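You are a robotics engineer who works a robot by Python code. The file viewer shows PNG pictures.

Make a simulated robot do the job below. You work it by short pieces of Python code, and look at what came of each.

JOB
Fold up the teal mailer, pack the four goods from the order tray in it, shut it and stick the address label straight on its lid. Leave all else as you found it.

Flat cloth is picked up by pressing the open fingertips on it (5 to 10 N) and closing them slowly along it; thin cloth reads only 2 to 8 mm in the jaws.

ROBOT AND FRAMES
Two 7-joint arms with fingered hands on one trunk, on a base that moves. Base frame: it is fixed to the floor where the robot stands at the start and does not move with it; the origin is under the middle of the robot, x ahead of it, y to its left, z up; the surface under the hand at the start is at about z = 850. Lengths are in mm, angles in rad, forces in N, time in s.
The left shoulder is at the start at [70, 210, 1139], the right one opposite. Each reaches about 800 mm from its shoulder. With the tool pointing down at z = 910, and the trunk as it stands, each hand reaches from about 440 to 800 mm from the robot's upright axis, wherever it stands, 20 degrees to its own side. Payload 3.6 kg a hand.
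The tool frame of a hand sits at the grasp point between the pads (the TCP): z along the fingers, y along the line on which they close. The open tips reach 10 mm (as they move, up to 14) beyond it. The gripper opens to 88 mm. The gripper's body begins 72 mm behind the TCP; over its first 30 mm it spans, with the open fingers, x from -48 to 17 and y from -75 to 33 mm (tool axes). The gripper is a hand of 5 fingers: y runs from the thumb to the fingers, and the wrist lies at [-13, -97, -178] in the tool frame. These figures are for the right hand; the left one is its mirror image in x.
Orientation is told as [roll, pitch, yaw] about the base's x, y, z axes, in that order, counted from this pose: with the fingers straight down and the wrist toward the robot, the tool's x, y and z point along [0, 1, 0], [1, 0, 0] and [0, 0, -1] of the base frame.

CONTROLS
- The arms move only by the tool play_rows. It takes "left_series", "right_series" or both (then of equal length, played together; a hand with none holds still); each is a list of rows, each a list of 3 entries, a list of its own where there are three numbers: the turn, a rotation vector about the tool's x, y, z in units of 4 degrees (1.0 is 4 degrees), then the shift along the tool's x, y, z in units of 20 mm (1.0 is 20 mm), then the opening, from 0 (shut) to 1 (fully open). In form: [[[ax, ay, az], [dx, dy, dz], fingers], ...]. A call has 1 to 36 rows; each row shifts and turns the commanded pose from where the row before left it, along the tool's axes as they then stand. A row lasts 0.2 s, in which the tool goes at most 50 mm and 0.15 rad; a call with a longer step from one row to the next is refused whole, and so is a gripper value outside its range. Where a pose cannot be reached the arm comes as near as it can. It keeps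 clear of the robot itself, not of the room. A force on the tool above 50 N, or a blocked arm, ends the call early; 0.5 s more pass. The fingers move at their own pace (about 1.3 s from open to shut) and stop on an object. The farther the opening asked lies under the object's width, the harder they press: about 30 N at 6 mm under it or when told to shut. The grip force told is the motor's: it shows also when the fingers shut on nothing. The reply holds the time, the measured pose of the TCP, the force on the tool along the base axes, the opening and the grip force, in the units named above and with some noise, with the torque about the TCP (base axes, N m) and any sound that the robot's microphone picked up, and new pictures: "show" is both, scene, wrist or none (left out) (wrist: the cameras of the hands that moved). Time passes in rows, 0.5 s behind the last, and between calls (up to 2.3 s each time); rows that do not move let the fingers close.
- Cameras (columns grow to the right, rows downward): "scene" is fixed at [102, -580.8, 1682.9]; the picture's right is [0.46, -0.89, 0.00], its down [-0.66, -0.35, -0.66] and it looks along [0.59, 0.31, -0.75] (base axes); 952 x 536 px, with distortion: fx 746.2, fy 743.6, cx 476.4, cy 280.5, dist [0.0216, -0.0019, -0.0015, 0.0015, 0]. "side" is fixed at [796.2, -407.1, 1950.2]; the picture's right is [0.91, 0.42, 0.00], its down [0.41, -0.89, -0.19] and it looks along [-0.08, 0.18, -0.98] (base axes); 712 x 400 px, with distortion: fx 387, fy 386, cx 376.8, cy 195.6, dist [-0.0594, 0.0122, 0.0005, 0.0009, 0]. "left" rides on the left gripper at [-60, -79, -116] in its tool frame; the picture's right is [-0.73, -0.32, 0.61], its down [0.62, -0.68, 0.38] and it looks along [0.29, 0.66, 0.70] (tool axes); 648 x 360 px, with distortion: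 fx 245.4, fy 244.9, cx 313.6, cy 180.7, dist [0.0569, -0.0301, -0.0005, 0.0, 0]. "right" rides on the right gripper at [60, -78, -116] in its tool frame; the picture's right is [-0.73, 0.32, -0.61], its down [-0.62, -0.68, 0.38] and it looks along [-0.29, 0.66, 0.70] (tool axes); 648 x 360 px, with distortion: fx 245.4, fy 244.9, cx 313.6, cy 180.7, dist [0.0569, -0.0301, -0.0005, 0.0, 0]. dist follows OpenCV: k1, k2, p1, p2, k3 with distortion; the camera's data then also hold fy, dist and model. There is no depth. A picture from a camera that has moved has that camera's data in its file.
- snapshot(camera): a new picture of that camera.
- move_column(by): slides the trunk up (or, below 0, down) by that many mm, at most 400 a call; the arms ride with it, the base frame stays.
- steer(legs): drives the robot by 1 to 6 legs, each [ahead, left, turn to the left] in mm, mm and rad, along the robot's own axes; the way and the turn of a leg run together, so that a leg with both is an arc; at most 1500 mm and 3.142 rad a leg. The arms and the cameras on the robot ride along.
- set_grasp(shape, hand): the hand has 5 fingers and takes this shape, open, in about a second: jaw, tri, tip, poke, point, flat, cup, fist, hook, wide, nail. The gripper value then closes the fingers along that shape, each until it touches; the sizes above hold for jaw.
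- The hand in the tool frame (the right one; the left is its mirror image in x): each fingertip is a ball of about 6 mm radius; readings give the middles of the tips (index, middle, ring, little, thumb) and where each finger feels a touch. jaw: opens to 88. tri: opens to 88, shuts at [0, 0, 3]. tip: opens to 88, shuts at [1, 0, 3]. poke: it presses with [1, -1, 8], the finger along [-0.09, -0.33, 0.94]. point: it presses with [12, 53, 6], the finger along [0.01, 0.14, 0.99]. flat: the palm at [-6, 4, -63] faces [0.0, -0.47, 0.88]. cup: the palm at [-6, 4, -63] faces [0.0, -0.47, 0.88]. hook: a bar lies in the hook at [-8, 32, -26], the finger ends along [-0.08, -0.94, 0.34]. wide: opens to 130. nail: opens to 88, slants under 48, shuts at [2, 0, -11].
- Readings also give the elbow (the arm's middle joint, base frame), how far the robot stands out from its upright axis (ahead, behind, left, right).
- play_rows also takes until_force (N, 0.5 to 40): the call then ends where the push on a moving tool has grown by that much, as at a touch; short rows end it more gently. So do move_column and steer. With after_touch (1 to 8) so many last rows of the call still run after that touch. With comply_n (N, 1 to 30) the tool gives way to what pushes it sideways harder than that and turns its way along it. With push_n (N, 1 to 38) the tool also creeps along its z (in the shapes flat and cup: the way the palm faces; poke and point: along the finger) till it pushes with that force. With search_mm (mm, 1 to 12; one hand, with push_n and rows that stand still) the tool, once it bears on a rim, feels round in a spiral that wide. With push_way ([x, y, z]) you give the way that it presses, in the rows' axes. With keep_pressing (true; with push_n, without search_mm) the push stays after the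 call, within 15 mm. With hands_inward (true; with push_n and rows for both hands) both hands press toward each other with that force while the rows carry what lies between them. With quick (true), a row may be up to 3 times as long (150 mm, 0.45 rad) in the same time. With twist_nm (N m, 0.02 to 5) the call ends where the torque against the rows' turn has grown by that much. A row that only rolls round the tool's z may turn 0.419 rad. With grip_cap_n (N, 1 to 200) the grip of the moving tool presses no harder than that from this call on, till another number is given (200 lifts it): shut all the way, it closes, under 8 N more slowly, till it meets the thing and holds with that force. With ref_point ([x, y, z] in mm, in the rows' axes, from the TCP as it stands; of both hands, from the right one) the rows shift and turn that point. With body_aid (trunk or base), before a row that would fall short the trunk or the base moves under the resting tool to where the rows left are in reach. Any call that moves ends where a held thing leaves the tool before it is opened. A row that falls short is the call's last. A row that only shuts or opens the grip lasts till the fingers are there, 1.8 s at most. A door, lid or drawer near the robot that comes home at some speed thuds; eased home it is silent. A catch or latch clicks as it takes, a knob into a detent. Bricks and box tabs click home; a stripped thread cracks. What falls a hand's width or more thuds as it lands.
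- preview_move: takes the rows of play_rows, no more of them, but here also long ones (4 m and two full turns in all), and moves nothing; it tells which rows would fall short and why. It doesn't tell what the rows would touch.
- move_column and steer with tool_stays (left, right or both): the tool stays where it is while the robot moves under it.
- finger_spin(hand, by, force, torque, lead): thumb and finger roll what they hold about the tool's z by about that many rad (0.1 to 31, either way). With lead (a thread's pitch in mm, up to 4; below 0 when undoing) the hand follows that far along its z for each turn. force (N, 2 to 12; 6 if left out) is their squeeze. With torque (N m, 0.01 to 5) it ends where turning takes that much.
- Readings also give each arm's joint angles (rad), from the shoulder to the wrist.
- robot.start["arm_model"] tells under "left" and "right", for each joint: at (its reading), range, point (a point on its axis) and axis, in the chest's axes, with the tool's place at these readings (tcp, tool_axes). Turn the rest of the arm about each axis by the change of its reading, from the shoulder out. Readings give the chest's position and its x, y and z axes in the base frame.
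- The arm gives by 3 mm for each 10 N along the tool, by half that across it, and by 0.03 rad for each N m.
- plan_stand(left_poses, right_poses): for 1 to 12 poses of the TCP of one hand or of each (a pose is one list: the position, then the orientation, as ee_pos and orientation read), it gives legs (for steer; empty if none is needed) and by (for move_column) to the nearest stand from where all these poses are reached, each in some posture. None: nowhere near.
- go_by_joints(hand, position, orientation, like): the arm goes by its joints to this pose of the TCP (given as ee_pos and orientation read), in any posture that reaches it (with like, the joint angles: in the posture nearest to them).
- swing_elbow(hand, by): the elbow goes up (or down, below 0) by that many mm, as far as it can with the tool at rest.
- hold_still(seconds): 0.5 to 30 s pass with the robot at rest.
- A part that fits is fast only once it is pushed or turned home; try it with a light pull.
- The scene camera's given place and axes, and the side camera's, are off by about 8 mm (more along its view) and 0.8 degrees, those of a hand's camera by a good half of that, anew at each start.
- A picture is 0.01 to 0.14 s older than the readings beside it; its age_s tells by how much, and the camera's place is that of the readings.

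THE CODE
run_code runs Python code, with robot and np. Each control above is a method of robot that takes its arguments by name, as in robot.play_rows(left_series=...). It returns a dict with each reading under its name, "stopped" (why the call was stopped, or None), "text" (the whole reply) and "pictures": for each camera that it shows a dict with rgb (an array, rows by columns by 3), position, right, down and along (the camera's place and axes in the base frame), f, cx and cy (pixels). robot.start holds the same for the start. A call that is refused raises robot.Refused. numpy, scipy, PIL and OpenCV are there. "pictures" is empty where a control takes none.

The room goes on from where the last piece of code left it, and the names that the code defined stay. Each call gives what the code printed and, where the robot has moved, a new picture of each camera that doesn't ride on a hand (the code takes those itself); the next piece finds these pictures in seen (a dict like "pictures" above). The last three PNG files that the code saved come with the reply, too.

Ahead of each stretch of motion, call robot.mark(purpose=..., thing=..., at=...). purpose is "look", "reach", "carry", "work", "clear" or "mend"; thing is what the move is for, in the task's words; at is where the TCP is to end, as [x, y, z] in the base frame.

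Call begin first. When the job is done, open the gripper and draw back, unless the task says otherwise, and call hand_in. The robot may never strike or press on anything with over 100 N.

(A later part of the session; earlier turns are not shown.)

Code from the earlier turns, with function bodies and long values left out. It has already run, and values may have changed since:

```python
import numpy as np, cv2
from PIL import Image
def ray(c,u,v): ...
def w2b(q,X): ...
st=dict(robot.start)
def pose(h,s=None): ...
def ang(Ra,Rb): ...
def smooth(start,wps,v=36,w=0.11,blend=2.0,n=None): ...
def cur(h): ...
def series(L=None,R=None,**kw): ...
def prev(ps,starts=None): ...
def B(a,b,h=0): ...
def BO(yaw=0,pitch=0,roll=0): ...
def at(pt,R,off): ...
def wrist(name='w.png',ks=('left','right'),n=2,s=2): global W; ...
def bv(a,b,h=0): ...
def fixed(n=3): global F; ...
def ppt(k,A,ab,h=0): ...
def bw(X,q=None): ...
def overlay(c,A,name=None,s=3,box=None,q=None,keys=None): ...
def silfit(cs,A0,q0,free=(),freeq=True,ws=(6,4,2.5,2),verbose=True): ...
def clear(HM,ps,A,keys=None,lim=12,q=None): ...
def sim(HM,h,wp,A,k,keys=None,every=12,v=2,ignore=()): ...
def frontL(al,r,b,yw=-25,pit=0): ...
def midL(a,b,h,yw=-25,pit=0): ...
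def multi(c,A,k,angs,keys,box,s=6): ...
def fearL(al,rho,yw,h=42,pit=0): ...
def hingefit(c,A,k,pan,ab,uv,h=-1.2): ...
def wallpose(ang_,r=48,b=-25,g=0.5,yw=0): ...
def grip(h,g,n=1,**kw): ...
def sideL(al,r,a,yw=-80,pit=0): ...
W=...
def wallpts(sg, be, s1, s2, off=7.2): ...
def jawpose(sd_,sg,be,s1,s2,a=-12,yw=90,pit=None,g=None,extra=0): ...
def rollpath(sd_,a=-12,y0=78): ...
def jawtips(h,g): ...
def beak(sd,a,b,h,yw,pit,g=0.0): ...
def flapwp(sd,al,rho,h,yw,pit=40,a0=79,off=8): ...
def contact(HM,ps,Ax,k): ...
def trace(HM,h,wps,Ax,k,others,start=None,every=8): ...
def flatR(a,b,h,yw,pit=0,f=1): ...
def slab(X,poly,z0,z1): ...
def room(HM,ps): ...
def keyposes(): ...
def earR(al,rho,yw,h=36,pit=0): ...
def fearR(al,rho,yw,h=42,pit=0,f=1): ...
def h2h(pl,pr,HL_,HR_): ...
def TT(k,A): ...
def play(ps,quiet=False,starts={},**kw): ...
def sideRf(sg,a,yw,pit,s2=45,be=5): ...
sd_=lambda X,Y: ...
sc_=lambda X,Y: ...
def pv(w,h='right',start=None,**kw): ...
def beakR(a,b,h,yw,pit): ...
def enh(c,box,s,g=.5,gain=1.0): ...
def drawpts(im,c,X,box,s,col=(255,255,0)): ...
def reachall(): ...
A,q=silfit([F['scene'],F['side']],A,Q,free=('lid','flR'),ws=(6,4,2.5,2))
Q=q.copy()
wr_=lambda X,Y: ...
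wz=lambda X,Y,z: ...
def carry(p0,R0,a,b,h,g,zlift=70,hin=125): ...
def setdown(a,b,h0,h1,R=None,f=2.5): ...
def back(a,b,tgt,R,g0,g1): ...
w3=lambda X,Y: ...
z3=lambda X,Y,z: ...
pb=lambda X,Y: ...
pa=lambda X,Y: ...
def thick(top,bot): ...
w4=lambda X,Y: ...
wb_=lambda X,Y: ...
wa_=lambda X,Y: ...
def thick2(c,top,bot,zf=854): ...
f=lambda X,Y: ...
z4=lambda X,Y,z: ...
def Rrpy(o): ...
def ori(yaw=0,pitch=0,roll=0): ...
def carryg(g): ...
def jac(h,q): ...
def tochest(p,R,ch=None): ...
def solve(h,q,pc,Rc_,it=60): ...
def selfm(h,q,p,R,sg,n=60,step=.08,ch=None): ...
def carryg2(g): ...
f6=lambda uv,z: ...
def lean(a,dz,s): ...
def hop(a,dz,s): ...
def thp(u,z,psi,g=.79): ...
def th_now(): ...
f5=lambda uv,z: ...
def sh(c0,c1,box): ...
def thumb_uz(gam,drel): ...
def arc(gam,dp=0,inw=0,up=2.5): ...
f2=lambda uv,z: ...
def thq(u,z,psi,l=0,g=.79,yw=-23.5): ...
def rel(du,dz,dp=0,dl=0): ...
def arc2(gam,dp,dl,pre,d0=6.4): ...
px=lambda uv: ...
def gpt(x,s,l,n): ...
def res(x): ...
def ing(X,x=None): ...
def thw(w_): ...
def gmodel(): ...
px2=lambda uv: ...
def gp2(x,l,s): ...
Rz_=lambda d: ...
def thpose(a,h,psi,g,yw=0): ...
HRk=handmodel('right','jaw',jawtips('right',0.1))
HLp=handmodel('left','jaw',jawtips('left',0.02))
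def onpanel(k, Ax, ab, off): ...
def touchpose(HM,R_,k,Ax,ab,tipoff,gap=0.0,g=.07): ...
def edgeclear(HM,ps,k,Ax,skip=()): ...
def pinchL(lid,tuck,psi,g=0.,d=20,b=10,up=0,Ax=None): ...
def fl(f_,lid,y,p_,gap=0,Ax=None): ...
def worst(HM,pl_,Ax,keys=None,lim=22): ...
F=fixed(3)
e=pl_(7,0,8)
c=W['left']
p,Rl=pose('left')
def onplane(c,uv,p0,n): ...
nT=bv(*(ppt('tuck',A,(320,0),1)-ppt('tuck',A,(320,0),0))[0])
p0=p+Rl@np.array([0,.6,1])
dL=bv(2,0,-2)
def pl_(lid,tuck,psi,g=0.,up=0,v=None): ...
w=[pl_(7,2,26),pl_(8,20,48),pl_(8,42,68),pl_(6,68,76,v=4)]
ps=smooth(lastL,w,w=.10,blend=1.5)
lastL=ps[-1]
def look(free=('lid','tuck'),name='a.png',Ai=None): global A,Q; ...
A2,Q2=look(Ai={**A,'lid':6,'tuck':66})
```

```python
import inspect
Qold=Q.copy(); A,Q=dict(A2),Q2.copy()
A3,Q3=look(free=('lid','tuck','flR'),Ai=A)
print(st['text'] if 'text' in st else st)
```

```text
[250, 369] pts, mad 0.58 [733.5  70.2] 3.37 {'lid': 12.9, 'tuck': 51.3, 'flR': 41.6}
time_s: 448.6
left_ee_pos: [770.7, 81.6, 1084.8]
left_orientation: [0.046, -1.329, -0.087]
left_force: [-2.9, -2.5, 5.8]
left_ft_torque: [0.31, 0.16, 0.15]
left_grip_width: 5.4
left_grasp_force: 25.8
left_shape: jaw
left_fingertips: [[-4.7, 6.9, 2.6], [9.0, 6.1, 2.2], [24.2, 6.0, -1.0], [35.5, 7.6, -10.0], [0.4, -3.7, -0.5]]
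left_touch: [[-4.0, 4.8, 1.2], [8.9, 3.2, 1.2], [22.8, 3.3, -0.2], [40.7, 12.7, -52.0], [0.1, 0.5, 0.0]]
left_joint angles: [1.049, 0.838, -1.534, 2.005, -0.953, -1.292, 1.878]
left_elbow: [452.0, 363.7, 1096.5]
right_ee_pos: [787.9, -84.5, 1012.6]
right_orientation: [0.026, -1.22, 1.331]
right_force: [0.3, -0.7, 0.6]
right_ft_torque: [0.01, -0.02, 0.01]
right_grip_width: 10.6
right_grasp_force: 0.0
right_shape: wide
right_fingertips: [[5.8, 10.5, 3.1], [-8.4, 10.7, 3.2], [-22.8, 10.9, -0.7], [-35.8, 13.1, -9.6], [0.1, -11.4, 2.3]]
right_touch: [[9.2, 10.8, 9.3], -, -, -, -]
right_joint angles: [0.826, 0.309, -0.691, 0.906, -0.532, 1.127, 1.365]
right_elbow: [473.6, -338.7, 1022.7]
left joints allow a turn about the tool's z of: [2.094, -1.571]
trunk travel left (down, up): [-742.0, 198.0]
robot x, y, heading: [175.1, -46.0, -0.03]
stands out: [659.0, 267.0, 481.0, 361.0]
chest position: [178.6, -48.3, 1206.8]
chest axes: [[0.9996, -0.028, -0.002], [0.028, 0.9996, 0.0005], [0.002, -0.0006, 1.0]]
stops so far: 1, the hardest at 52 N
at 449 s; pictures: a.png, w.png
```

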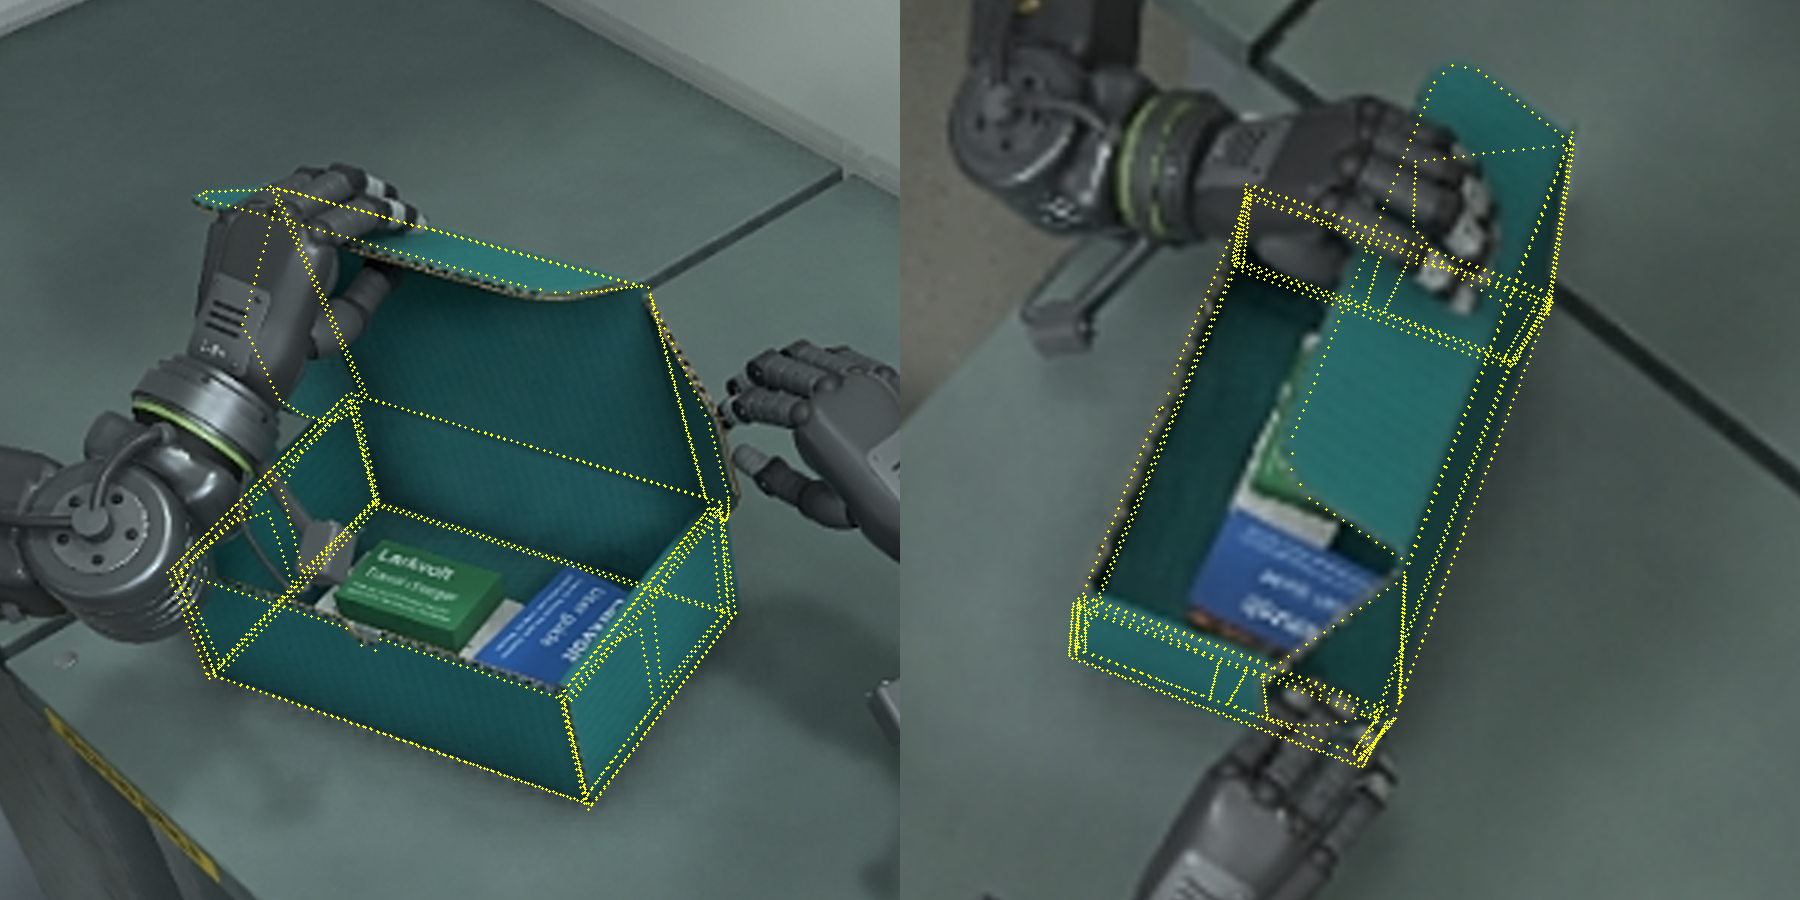

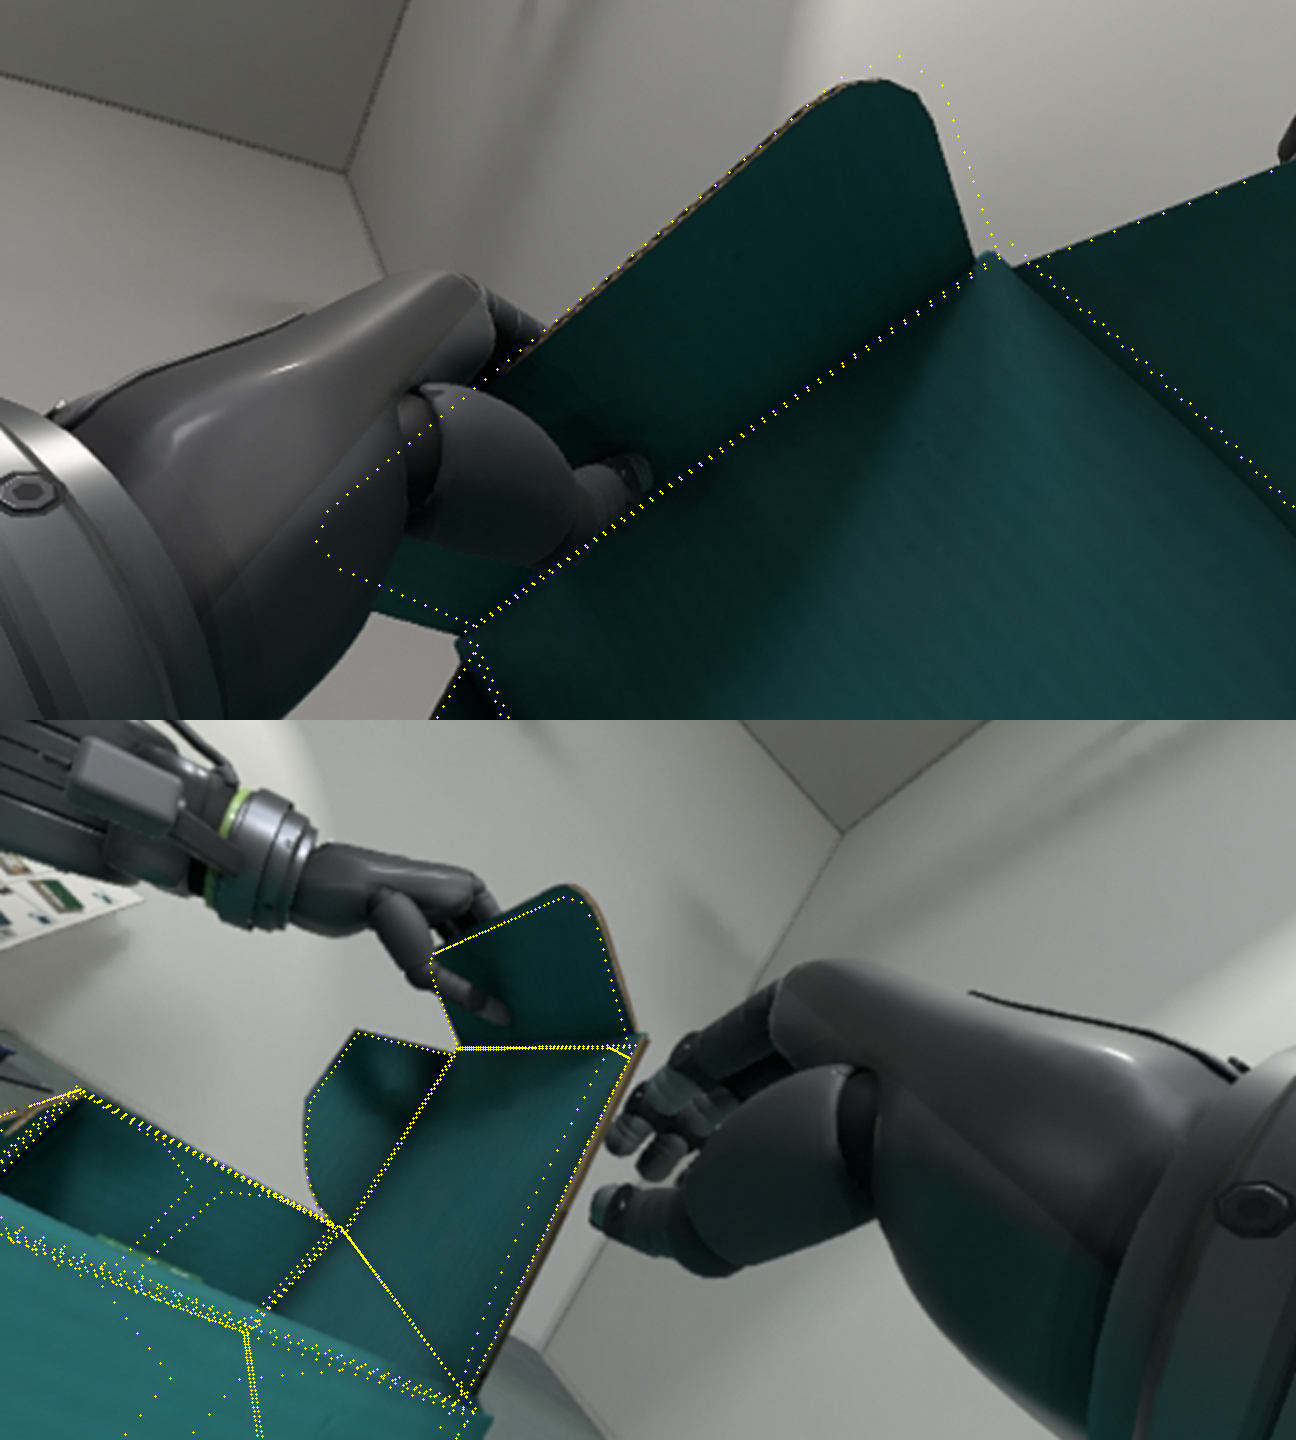

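```python
fixed(8)
c1=F['scene']; c2=F['side']
def crop(c,box,s,g=1.0):
    x0,y0,x1,y1=box
    im=cv2.resize(c['rgb'][y0:y1,x0:x1],None,fx=s,fy=s,interpolation=cv2.INTER_CUBIC).astype('f4')/255
    return (np.clip(im**g*1.15,0,1)*255).astype('u1')
i1=crop(c1,(230,170,410,290),7,.7); i2=crop(c2,(380,60,480,170),8,.7)
Image.fromarray(i1).save('a.png'); Image.fromarray(i2).save('b.png')
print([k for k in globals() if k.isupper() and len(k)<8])
print('pinch in box frame',w2b(Q,cur('left')[0]).round(1),'lastL',w2b(Q,lastL[0]).round(1))
print('R clear',clear(HRk,cur('right'),A,lim=25))
print('L clear',clear(HLp,cur('left'),A,lim=25))
```

```text
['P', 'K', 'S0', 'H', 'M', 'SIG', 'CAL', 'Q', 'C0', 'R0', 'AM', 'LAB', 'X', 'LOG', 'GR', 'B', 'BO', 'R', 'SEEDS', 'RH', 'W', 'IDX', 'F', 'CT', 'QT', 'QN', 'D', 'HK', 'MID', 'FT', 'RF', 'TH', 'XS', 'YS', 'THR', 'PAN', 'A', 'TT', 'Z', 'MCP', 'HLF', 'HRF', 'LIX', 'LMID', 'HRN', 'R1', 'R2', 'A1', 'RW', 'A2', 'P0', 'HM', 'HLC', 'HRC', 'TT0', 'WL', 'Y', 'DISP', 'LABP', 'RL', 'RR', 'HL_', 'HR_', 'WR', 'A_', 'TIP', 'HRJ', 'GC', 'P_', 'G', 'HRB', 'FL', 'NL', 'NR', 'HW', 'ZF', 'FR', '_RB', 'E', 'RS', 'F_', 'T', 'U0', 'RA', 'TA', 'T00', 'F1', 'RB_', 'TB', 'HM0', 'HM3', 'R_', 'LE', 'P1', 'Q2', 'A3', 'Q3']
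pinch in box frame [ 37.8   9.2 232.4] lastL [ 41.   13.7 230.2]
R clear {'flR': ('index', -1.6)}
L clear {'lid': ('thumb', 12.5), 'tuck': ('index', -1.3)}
at 449 s; pictures: a.png, b.png
```

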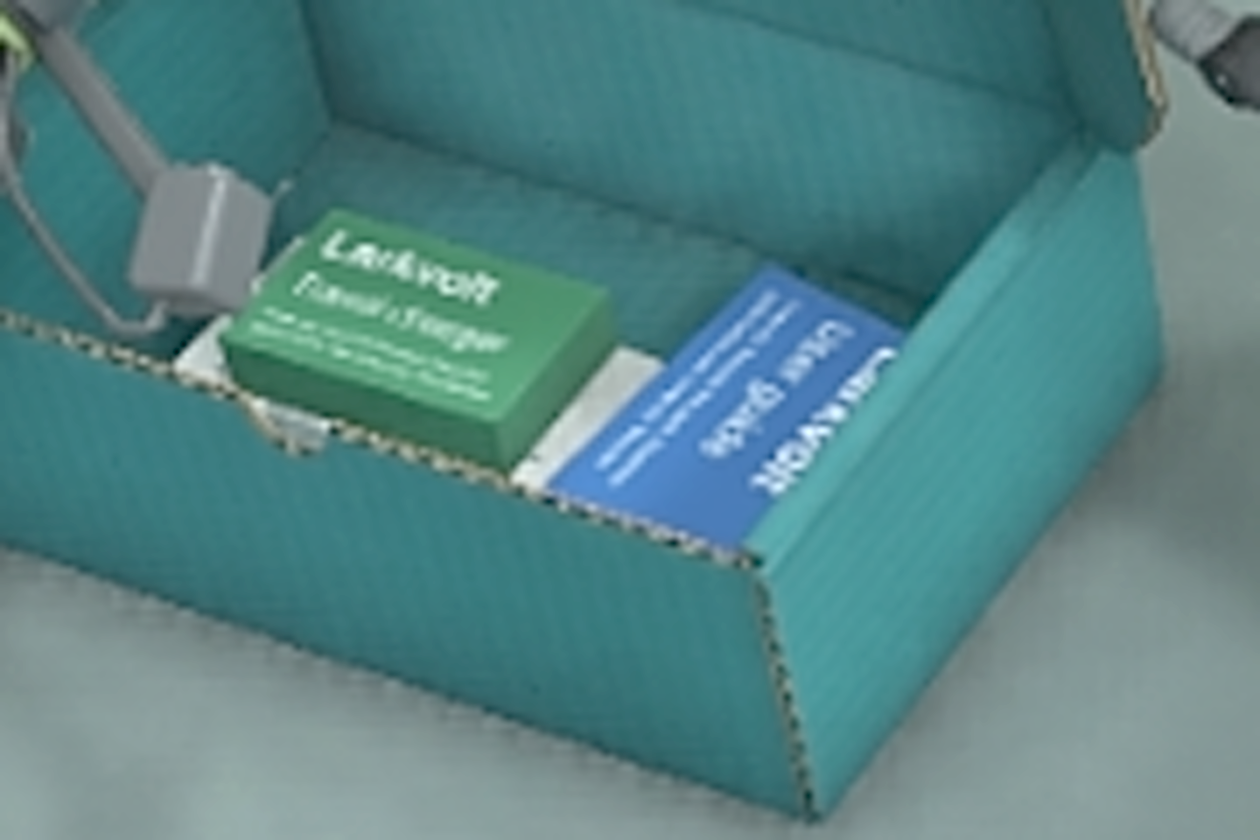

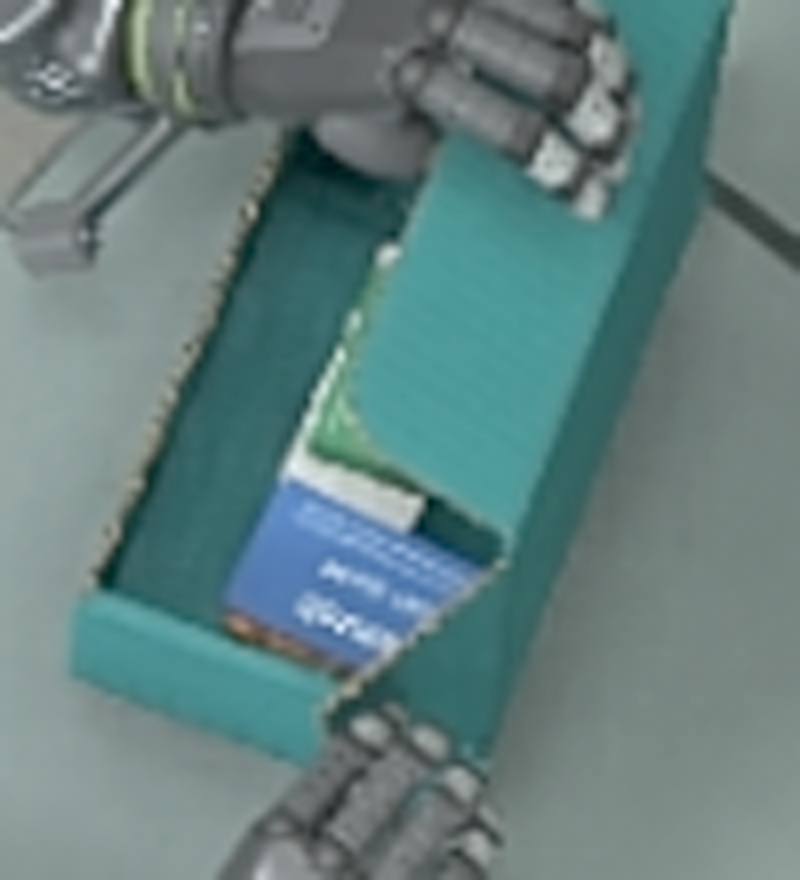

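```python
A['lid']=13.0;A['tuck']=51.2
# where the pinch point lies in the tuck's own frame now
pL,RL_=pose('left'); Pp=w2b(Q,pL+RL_@np.array([0,0,2.5]))
Rt,tt=TT('tuck',A); loc=Rt.T@(Pp-tt); print('pinch in tuck frame',loc.round(1),'d',loc[0]-301.5)
print('hand yaw rel box', np.degrees(ang(RL_,BO(-6,76))), np.degrees(ang(lastL[1],BO(-6,76))))
def pl2(lid,tuck,psi,g=0.,up=0,v=None,yaw=-6,Ax=None,db=0):
    Ax={**(Ax or A),'lid':lid,'tuck':tuck}; R_=BO(yaw,psi)
    x=(at(bw(ppt('tuck',Ax,(loc[0]+up,loc[1]+db),loc[2]))[0],R_,[0,0,2.5]),R_,g)
    return x+(v,) if v else x
for lid,tk,psi in [(13,51.2,76),(10,68,78),(7,85,80),(5,100,80),(5,100,84),(13,100,84),(13,100,88),(25,85,84),(38,68,80),(38,68,84)]:
    x=pl2(lid,tk,psi); Ax={**A,'lid':lid,'tuck':tk,'flR':91}
    print(lid,tk,psi,w2b(Q,x[0]).round(1),clear(HLp,x,Ax,lim=20))
for f,lid,y,p in [(38,13,73,70),(55,10,76,70),(75,7,78,70),(93,5,78,70),(93,13,76,69),(93,25,75,68),(93,38,75,68)]:
    x=fl(f,lid,y,p); Ax={**A,'lid':lid,'tuck':85,'flR':f}
    print('R',f,lid,w2b(Q,x[0]).round(1),clear(HRk,x,Ax,lim=20))
print(w2b(Q,cur('right')[0]).round(1), np.degrees(ang(cur('right')[1],BO(73,70))))
```

```text
pinch in tuck frame [321.8   9.   -0.6] d 20.259137351721733
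hand yaw rel box 0.7119104825979584 0.0060176241551816514
13 51.2 76 [ 37.8   9.2 232.4] {'lid': ('thumb', 12.9), 'tuck': ('index', -1.5)}
10 68 78 [ 43.7   9.2 228.8] {'lid': ('middle', 13.2), 'tuck': ('index', -1.1)}
7 85 80 [ 50.8   9.2 224.4] {'lid': ('middle', 11.7), 'tuck': ('index', -1.1)}
5 100 80 [ 56.5   9.2 220. ] {'lid': ('middle', 10.1), 'tuck': ('middle', -1.8)}
5 100 84 [ 56.5   9.2 219.9] {'lid': ('middle', 10.6), 'tuck': ('middle', -1.6)}
13 100 84 [ 36.7   9.2 215.4] {'lid': ('middle', 9.6), 'tuck': ('thenar', -3.0)}
13 100 88 [ 36.6   9.2 215.2] {'lid': ('middle', 10.1), 'tuck': ('middle', -1.9)}
25 85 84 [  6.3   9.2 208.3] {'lid': ('middle', 10.0), 'tuck': ('middle', -1.9)}
38 68 80 [-24.    9.2 194.3] {'lid': ('middle', 10.0), 'tuck': ('middle', -1.8)}
38 68 84 [-24.    9.2 194.1] {'lid': ('middle', 10.4), 'tuck': ('middle', -1.6)}
R 38 13 [  52.2 -147.9  156.7] {'flR': ('index', -0.0)}
R 55 10 [  46.  -142.6  156.6] {'flR': ('index', -0.0)}
R 75 7 [  40.9 -131.3  157.5] {'flR': ('index', -0.0)}
R 93 5 [  39.7 -118.2  158.6] {'lid': ('ring', 14.1), 'flR': ('index', -0.0)}
R 93 13 [  27.  -118.5  152.8] {'lid': ('ring', 14.9), 'flR': ('index', -0.0)}
R 93 25 [  10.1 -118.7  140.8] {'lid': ('ring', 15.3), 'flR': ('index', -0.0)}
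R 93 38 [  -4.8 -118.8  124.2] {'lid': ('ring', 15.2), 'flR': ('index', -0.0)}
[  45.4 -157.6  160.2] 1.4701597827310877
at 449 s; pictures: none, as the robot has not moved
```

```python
Lw=[pl2(10,72,78,db=-1.5),pl2(7,92,81,db=-2),pl2(6.5,103,82,db=-2)]
Rw=[fl(58,10,75,70),fl(78,7.5,77,70),fl(93,6.5,78,70)]
n=12
ps={'left':smooth(lastL,Lw,n=n),'right':smooth(cur('right'),Rw,n=n)}
stt={'left':lastL,'right':cur('right')}
r=prev(ps,stt)
print([h2h(a,b,HLp,HRk) for a,b in zip(ps['left'],ps['right'])][::3])
robot.mark(purpose='work',thing="mailer's tuck and right lid flap",at=Lw[-1][0].round().tolist())
r=play(ps,starts=stt,until_force=13)
lastL=Lw[-1]; lastR=Rw[-1]
A3,Q3=look(free=('lid','tuck','flR'),Ai={**A,'lid':7,'tuck':97,'flR':90})
```

```text
preview: every row is in reach
left fingertips at the last pose, as now bent (base frame): [[788.0, 73.0, 1077.0], [789.0, 88.0, 1076.0], [787.0, 103.0, 1076.0], [778.0, 116.0, 1079.0], [785.0, 78.0, 1067.0]]
right fingertips at the last pose, as now bent (base frame): [[774.0, -37.0, 1016.0], [788.0, -38.0, 1017.0], [802.0, -44.0, 1018.0], [813.0, -54.0, 1024.0], [778.0, -46.0, 996.0]]
[158, 143, 129, 116]
t 451.5 stopped: stopped in row 11 (left hand): the force on the tool changed by as much as was asked; the commanded pose now lies on the row's line, as far along as the tool got
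  L [780.1, 80.9, 1079.9] box [ 47.1   8.  227.5] rpy [  3.2 -81.9  -5.4] F [-1.8, 3.3, 5.1] w 6.5 g 25.7
  R [780.7, -54.3, 1007.9] box [  40.  -127.   155.5] rpy [ -0.2 -70.   80.6] F [0.2, -1.2, -0.7] w 10.1 g 0.1
   | left_touch: [[-1.0, 4.7, 2.3], [8.4, 5.5, 1.8], [23.1, 4.0, -1.4], [35.6, 6.0, -11.3], [0.3, 1.9, 0.2]]
   | right_touch: [[9.4, 9.7, 9.4], -, -, -, -]
   | left joints allow a turn about the tool's z of: [4.189, -1.745]
   | right joints allow a turn about the tool's z of: [2.269, -0.175]
   | stops so far: 1, the hardest at 52 N
   | stopped in row 11 (left hand): the force on the tool changed by as much as was asked; the commanded pose now lies on the row's line, as far along as the tool got
[249, 352] pts, mad 0.49 [732.7  69.8] 2.99 {'lid': 9.3, 'tuck': 64.2, 'flR': 82.4}
at 451 s; pictures: scene, side, a.png, w.png
```

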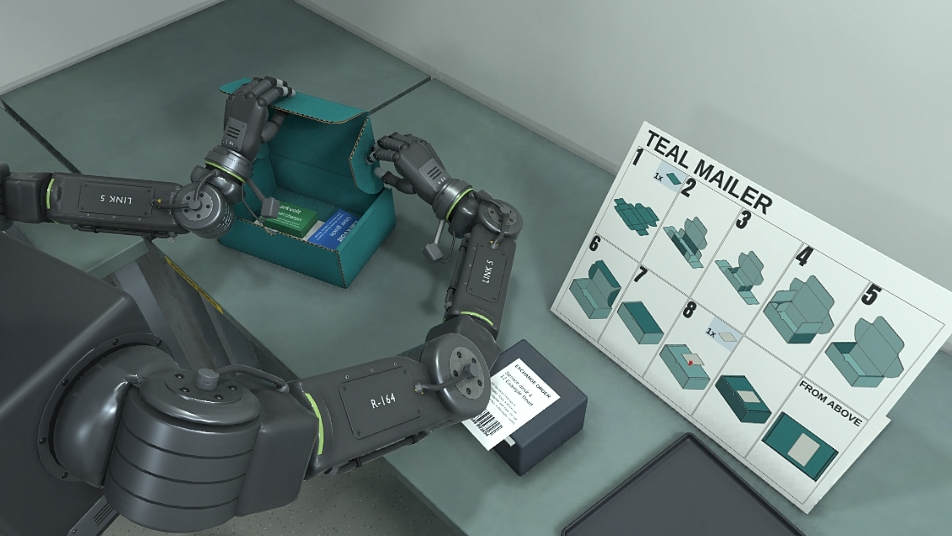

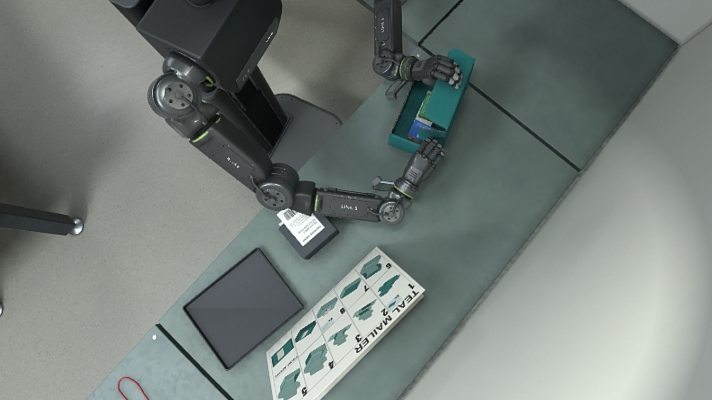

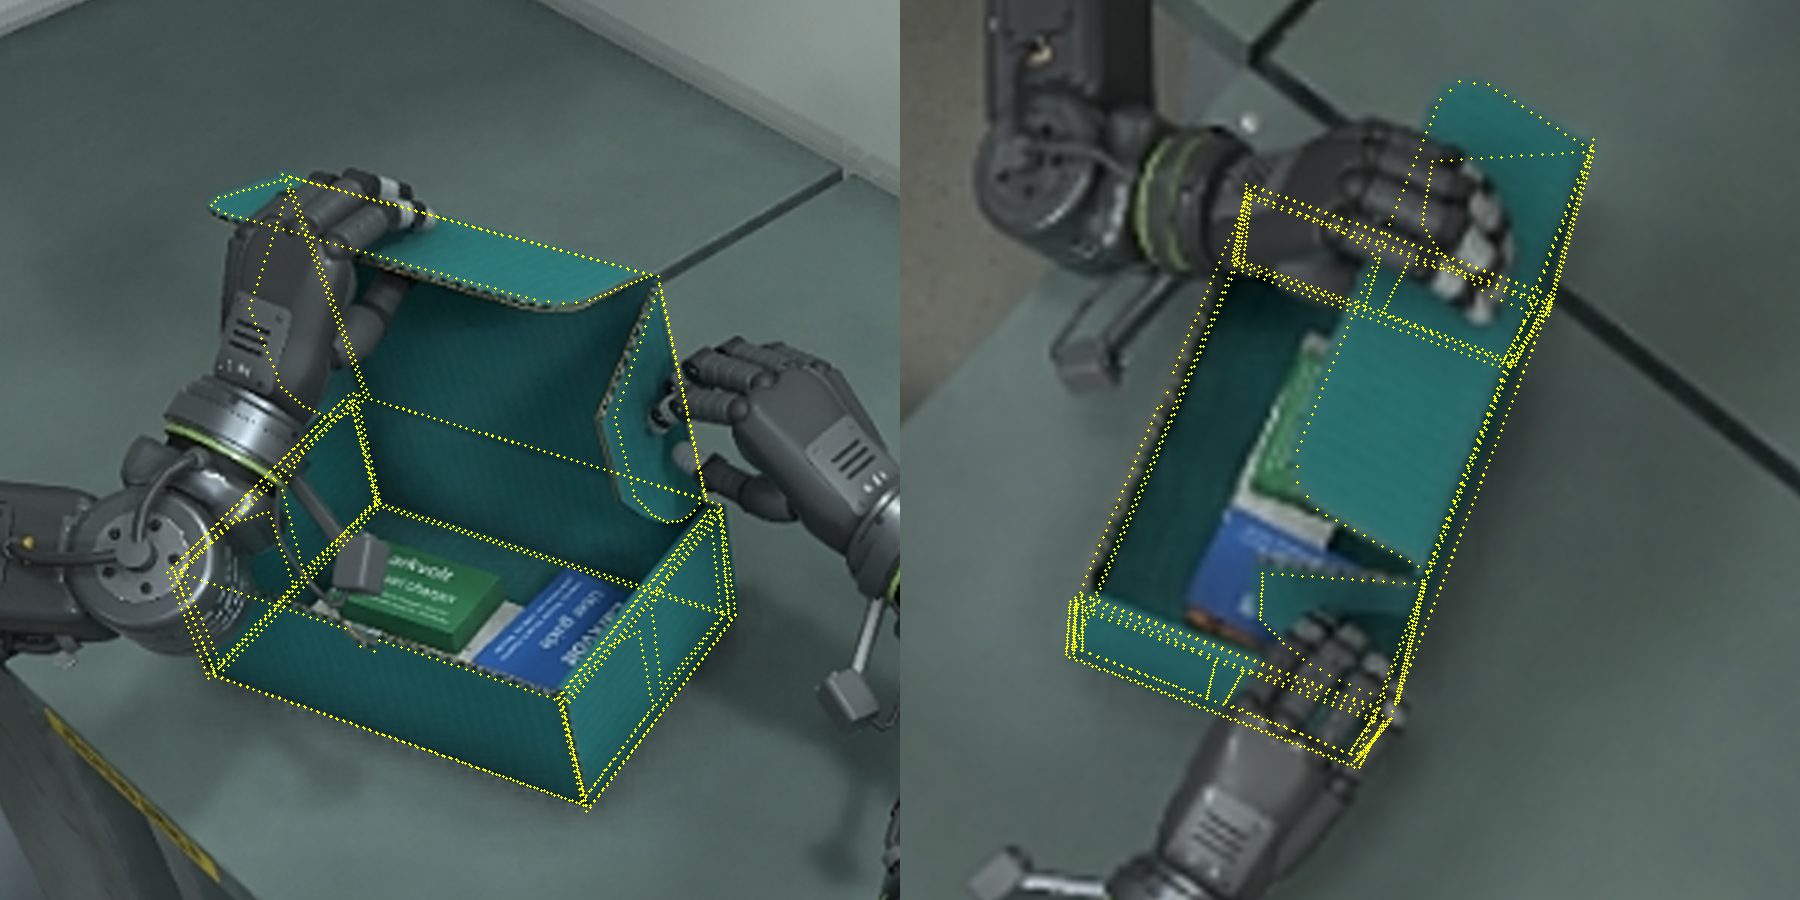

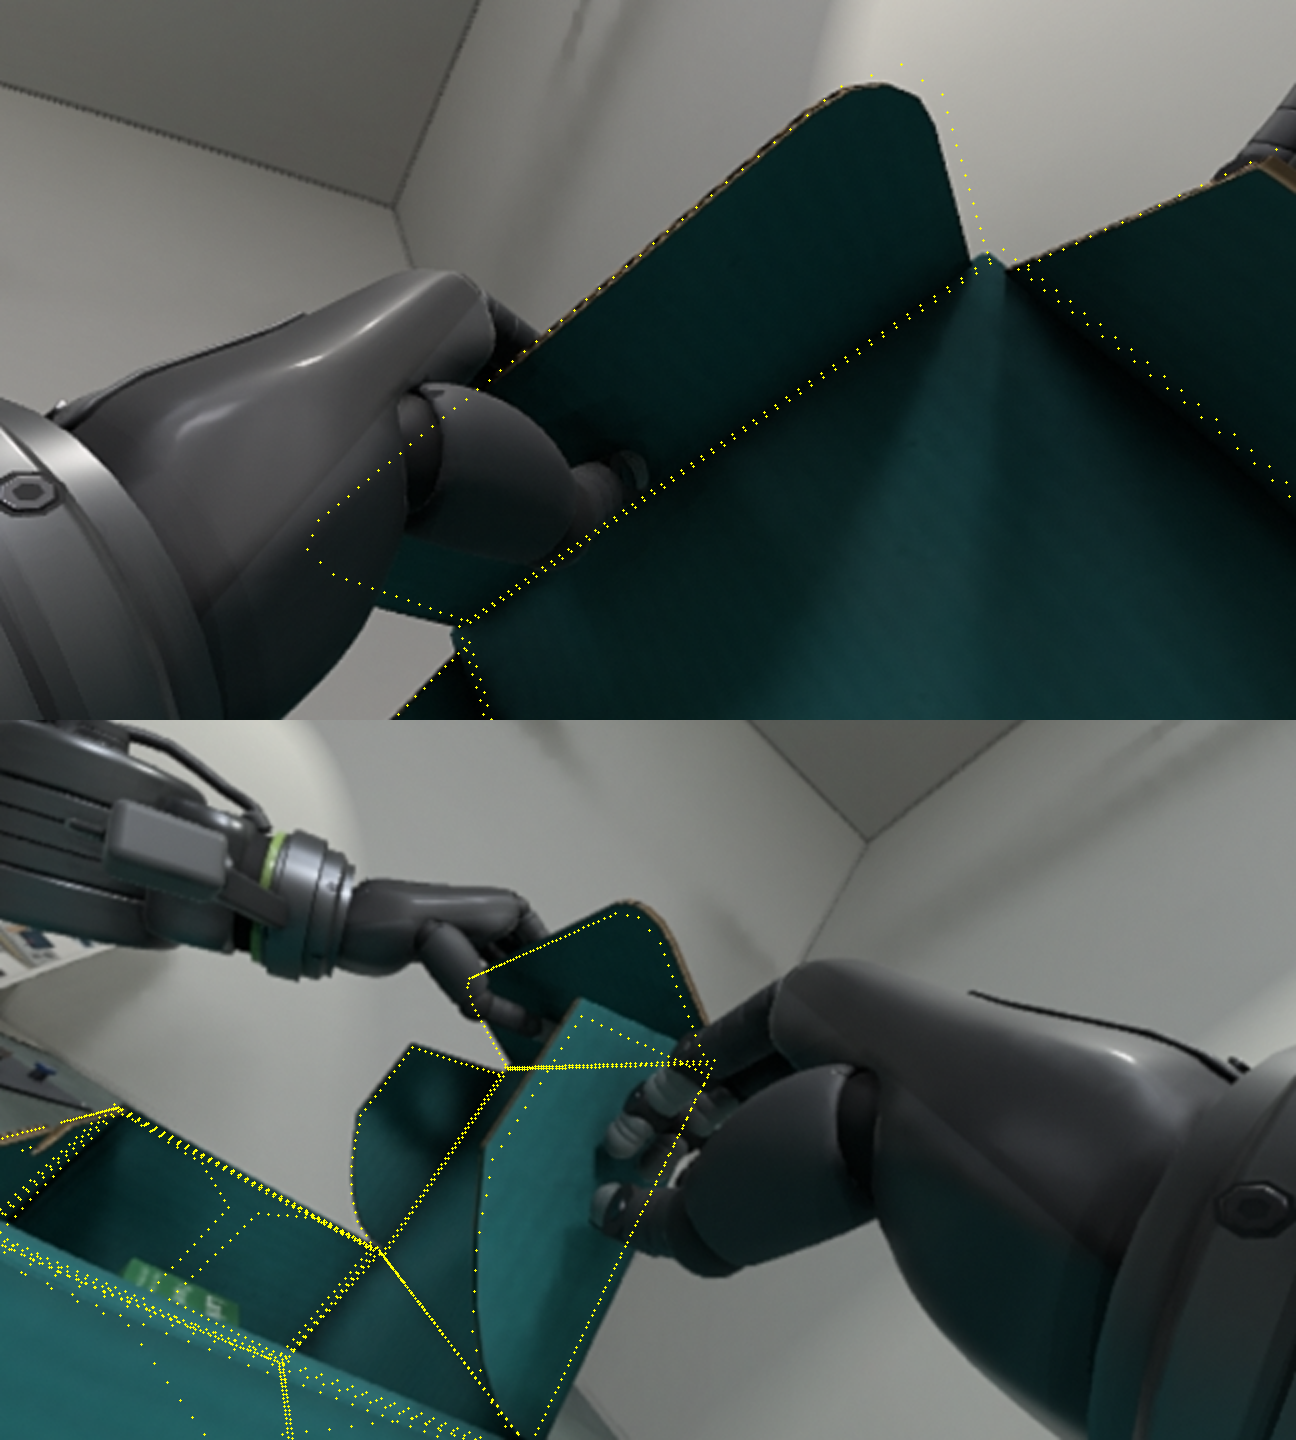

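```python
Q=Q3.copy(); A.update(lid=9.3,tuck=64.2,flR=82.4)
pL,RL_=pose('left'); Pp=w2b(Q,pL+RL_@np.array([0,0,2.5])); Rt,tt=TT('tuck',A); print('pinch in tuck frame now',(Rt.T@(Pp-tt)).round(1),'anchor',loc.round(1))
Hh=B(81.3,9,75.8)
def deeper(x,mm):
    u=Hh-x[0]; u-=bv(0,1,0)*(u@bv(0,1,0)); u/=np.linalg.norm(u); return (x[0]+u*mm,)+tuple(x[1:])
Lw=[deeper(pl2(7.5,85,86,db=0),3.5),deeper(pl2(6.5,99,88,db=0),4.5)]
Rw=[fl(89,7.5,78,70),fl(94,6.5,78,70)]
n=9
sL=(cur('left')[0]-[0,0.4,0.7],lastL[1],0.)
ps={'left':smooth(sL,Lw,n=n),'right':smooth(cur('right'),Rw,n=n)}
stt={'left':sL,'right':cur('right')}
r=prev(ps,stt)
print(clear(HLp,Lw[-1],{**A,'lid':6.5,'tuck':99},lim=40), w2b(Q,Lw[-1][0]).round(1))
robot.mark(purpose='work',thing="mailer's tuck and right lid flap",at=Lw[-1][0].round().tolist())
r=play(ps,starts=stt,until_force=26)
lastL=Lw[-1]; lastR=Rw[-1]
A3,Q3=look(free=('lid','tuck','flR'),Ai={**A,'lid':7,'tuck':92,'flR':92})
```

```text
pinch in tuck frame now [318.9   8.4   1.4] anchor [321.8   9.   -0.6]
preview: every row is in reach
left fingertips at the last pose, as now bent (base frame): [[788.0, 78.0, 1075.0], [789.0, 89.0, 1075.0], [787.0, 104.0, 1075.0], [778.0, 117.0, 1076.0], [785.0, 80.0, 1065.0]]
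right fingertips at the last pose, as now bent (base frame): [[771.0, -36.0, 1018.0], [785.0, -37.0, 1019.0], [798.0, -43.0, 1020.0], [810.0, -54.0, 1025.0], [775.0, -46.0, 998.0]]
{'front': ('wrist', 8.2), 'lid': ('middle', 10.0), 'tuck': ('middle', -5.9), 'topL': ('wrist', 38.3), 'inL': ('wrist', 38.3)} [ 53.5   9.2 215. ]
t 453.7 stopped: None
  L [783.2, 80.5, 1072.8] box [ 51.    8.1 220.4] rpy [  8.9 -88.4 -11.5] F [-2.9, 3.3, 17.3] w 5.9 g 26.2
  R [773.6, -44.4, 1011.0] box [  34.9 -116.2  158.6] rpy [ -0.3 -70.2  81.5] F [1.3, -1.4, 0.4] w 10.6 g 0.1
   | left_touch: [[-5.7, 6.0, 2.3], [9.1, 5.4, 3.0], [23.8, 5.9, 0.3], [36.5, 6.1, -10.8], [0.1, 3.1, -1.0]]
   | right_touch: [[8.1, 12.2, 9.5], -, -, -, -]
   | left joints allow a turn about the tool's z of: [4.014, -2.094]
   | right joints allow a turn about the tool's z of: [3.84, -0.175]
   | stops so far: 1, the hardest at 52 N
[230, 396] pts, mad 0.33 [733.1  69.5] 2.88 {'lid': 7.5, 'tuck': 81.1, 'flR': 73.4}
at 454 s; pictures: scene, side, a.png, w.png
```

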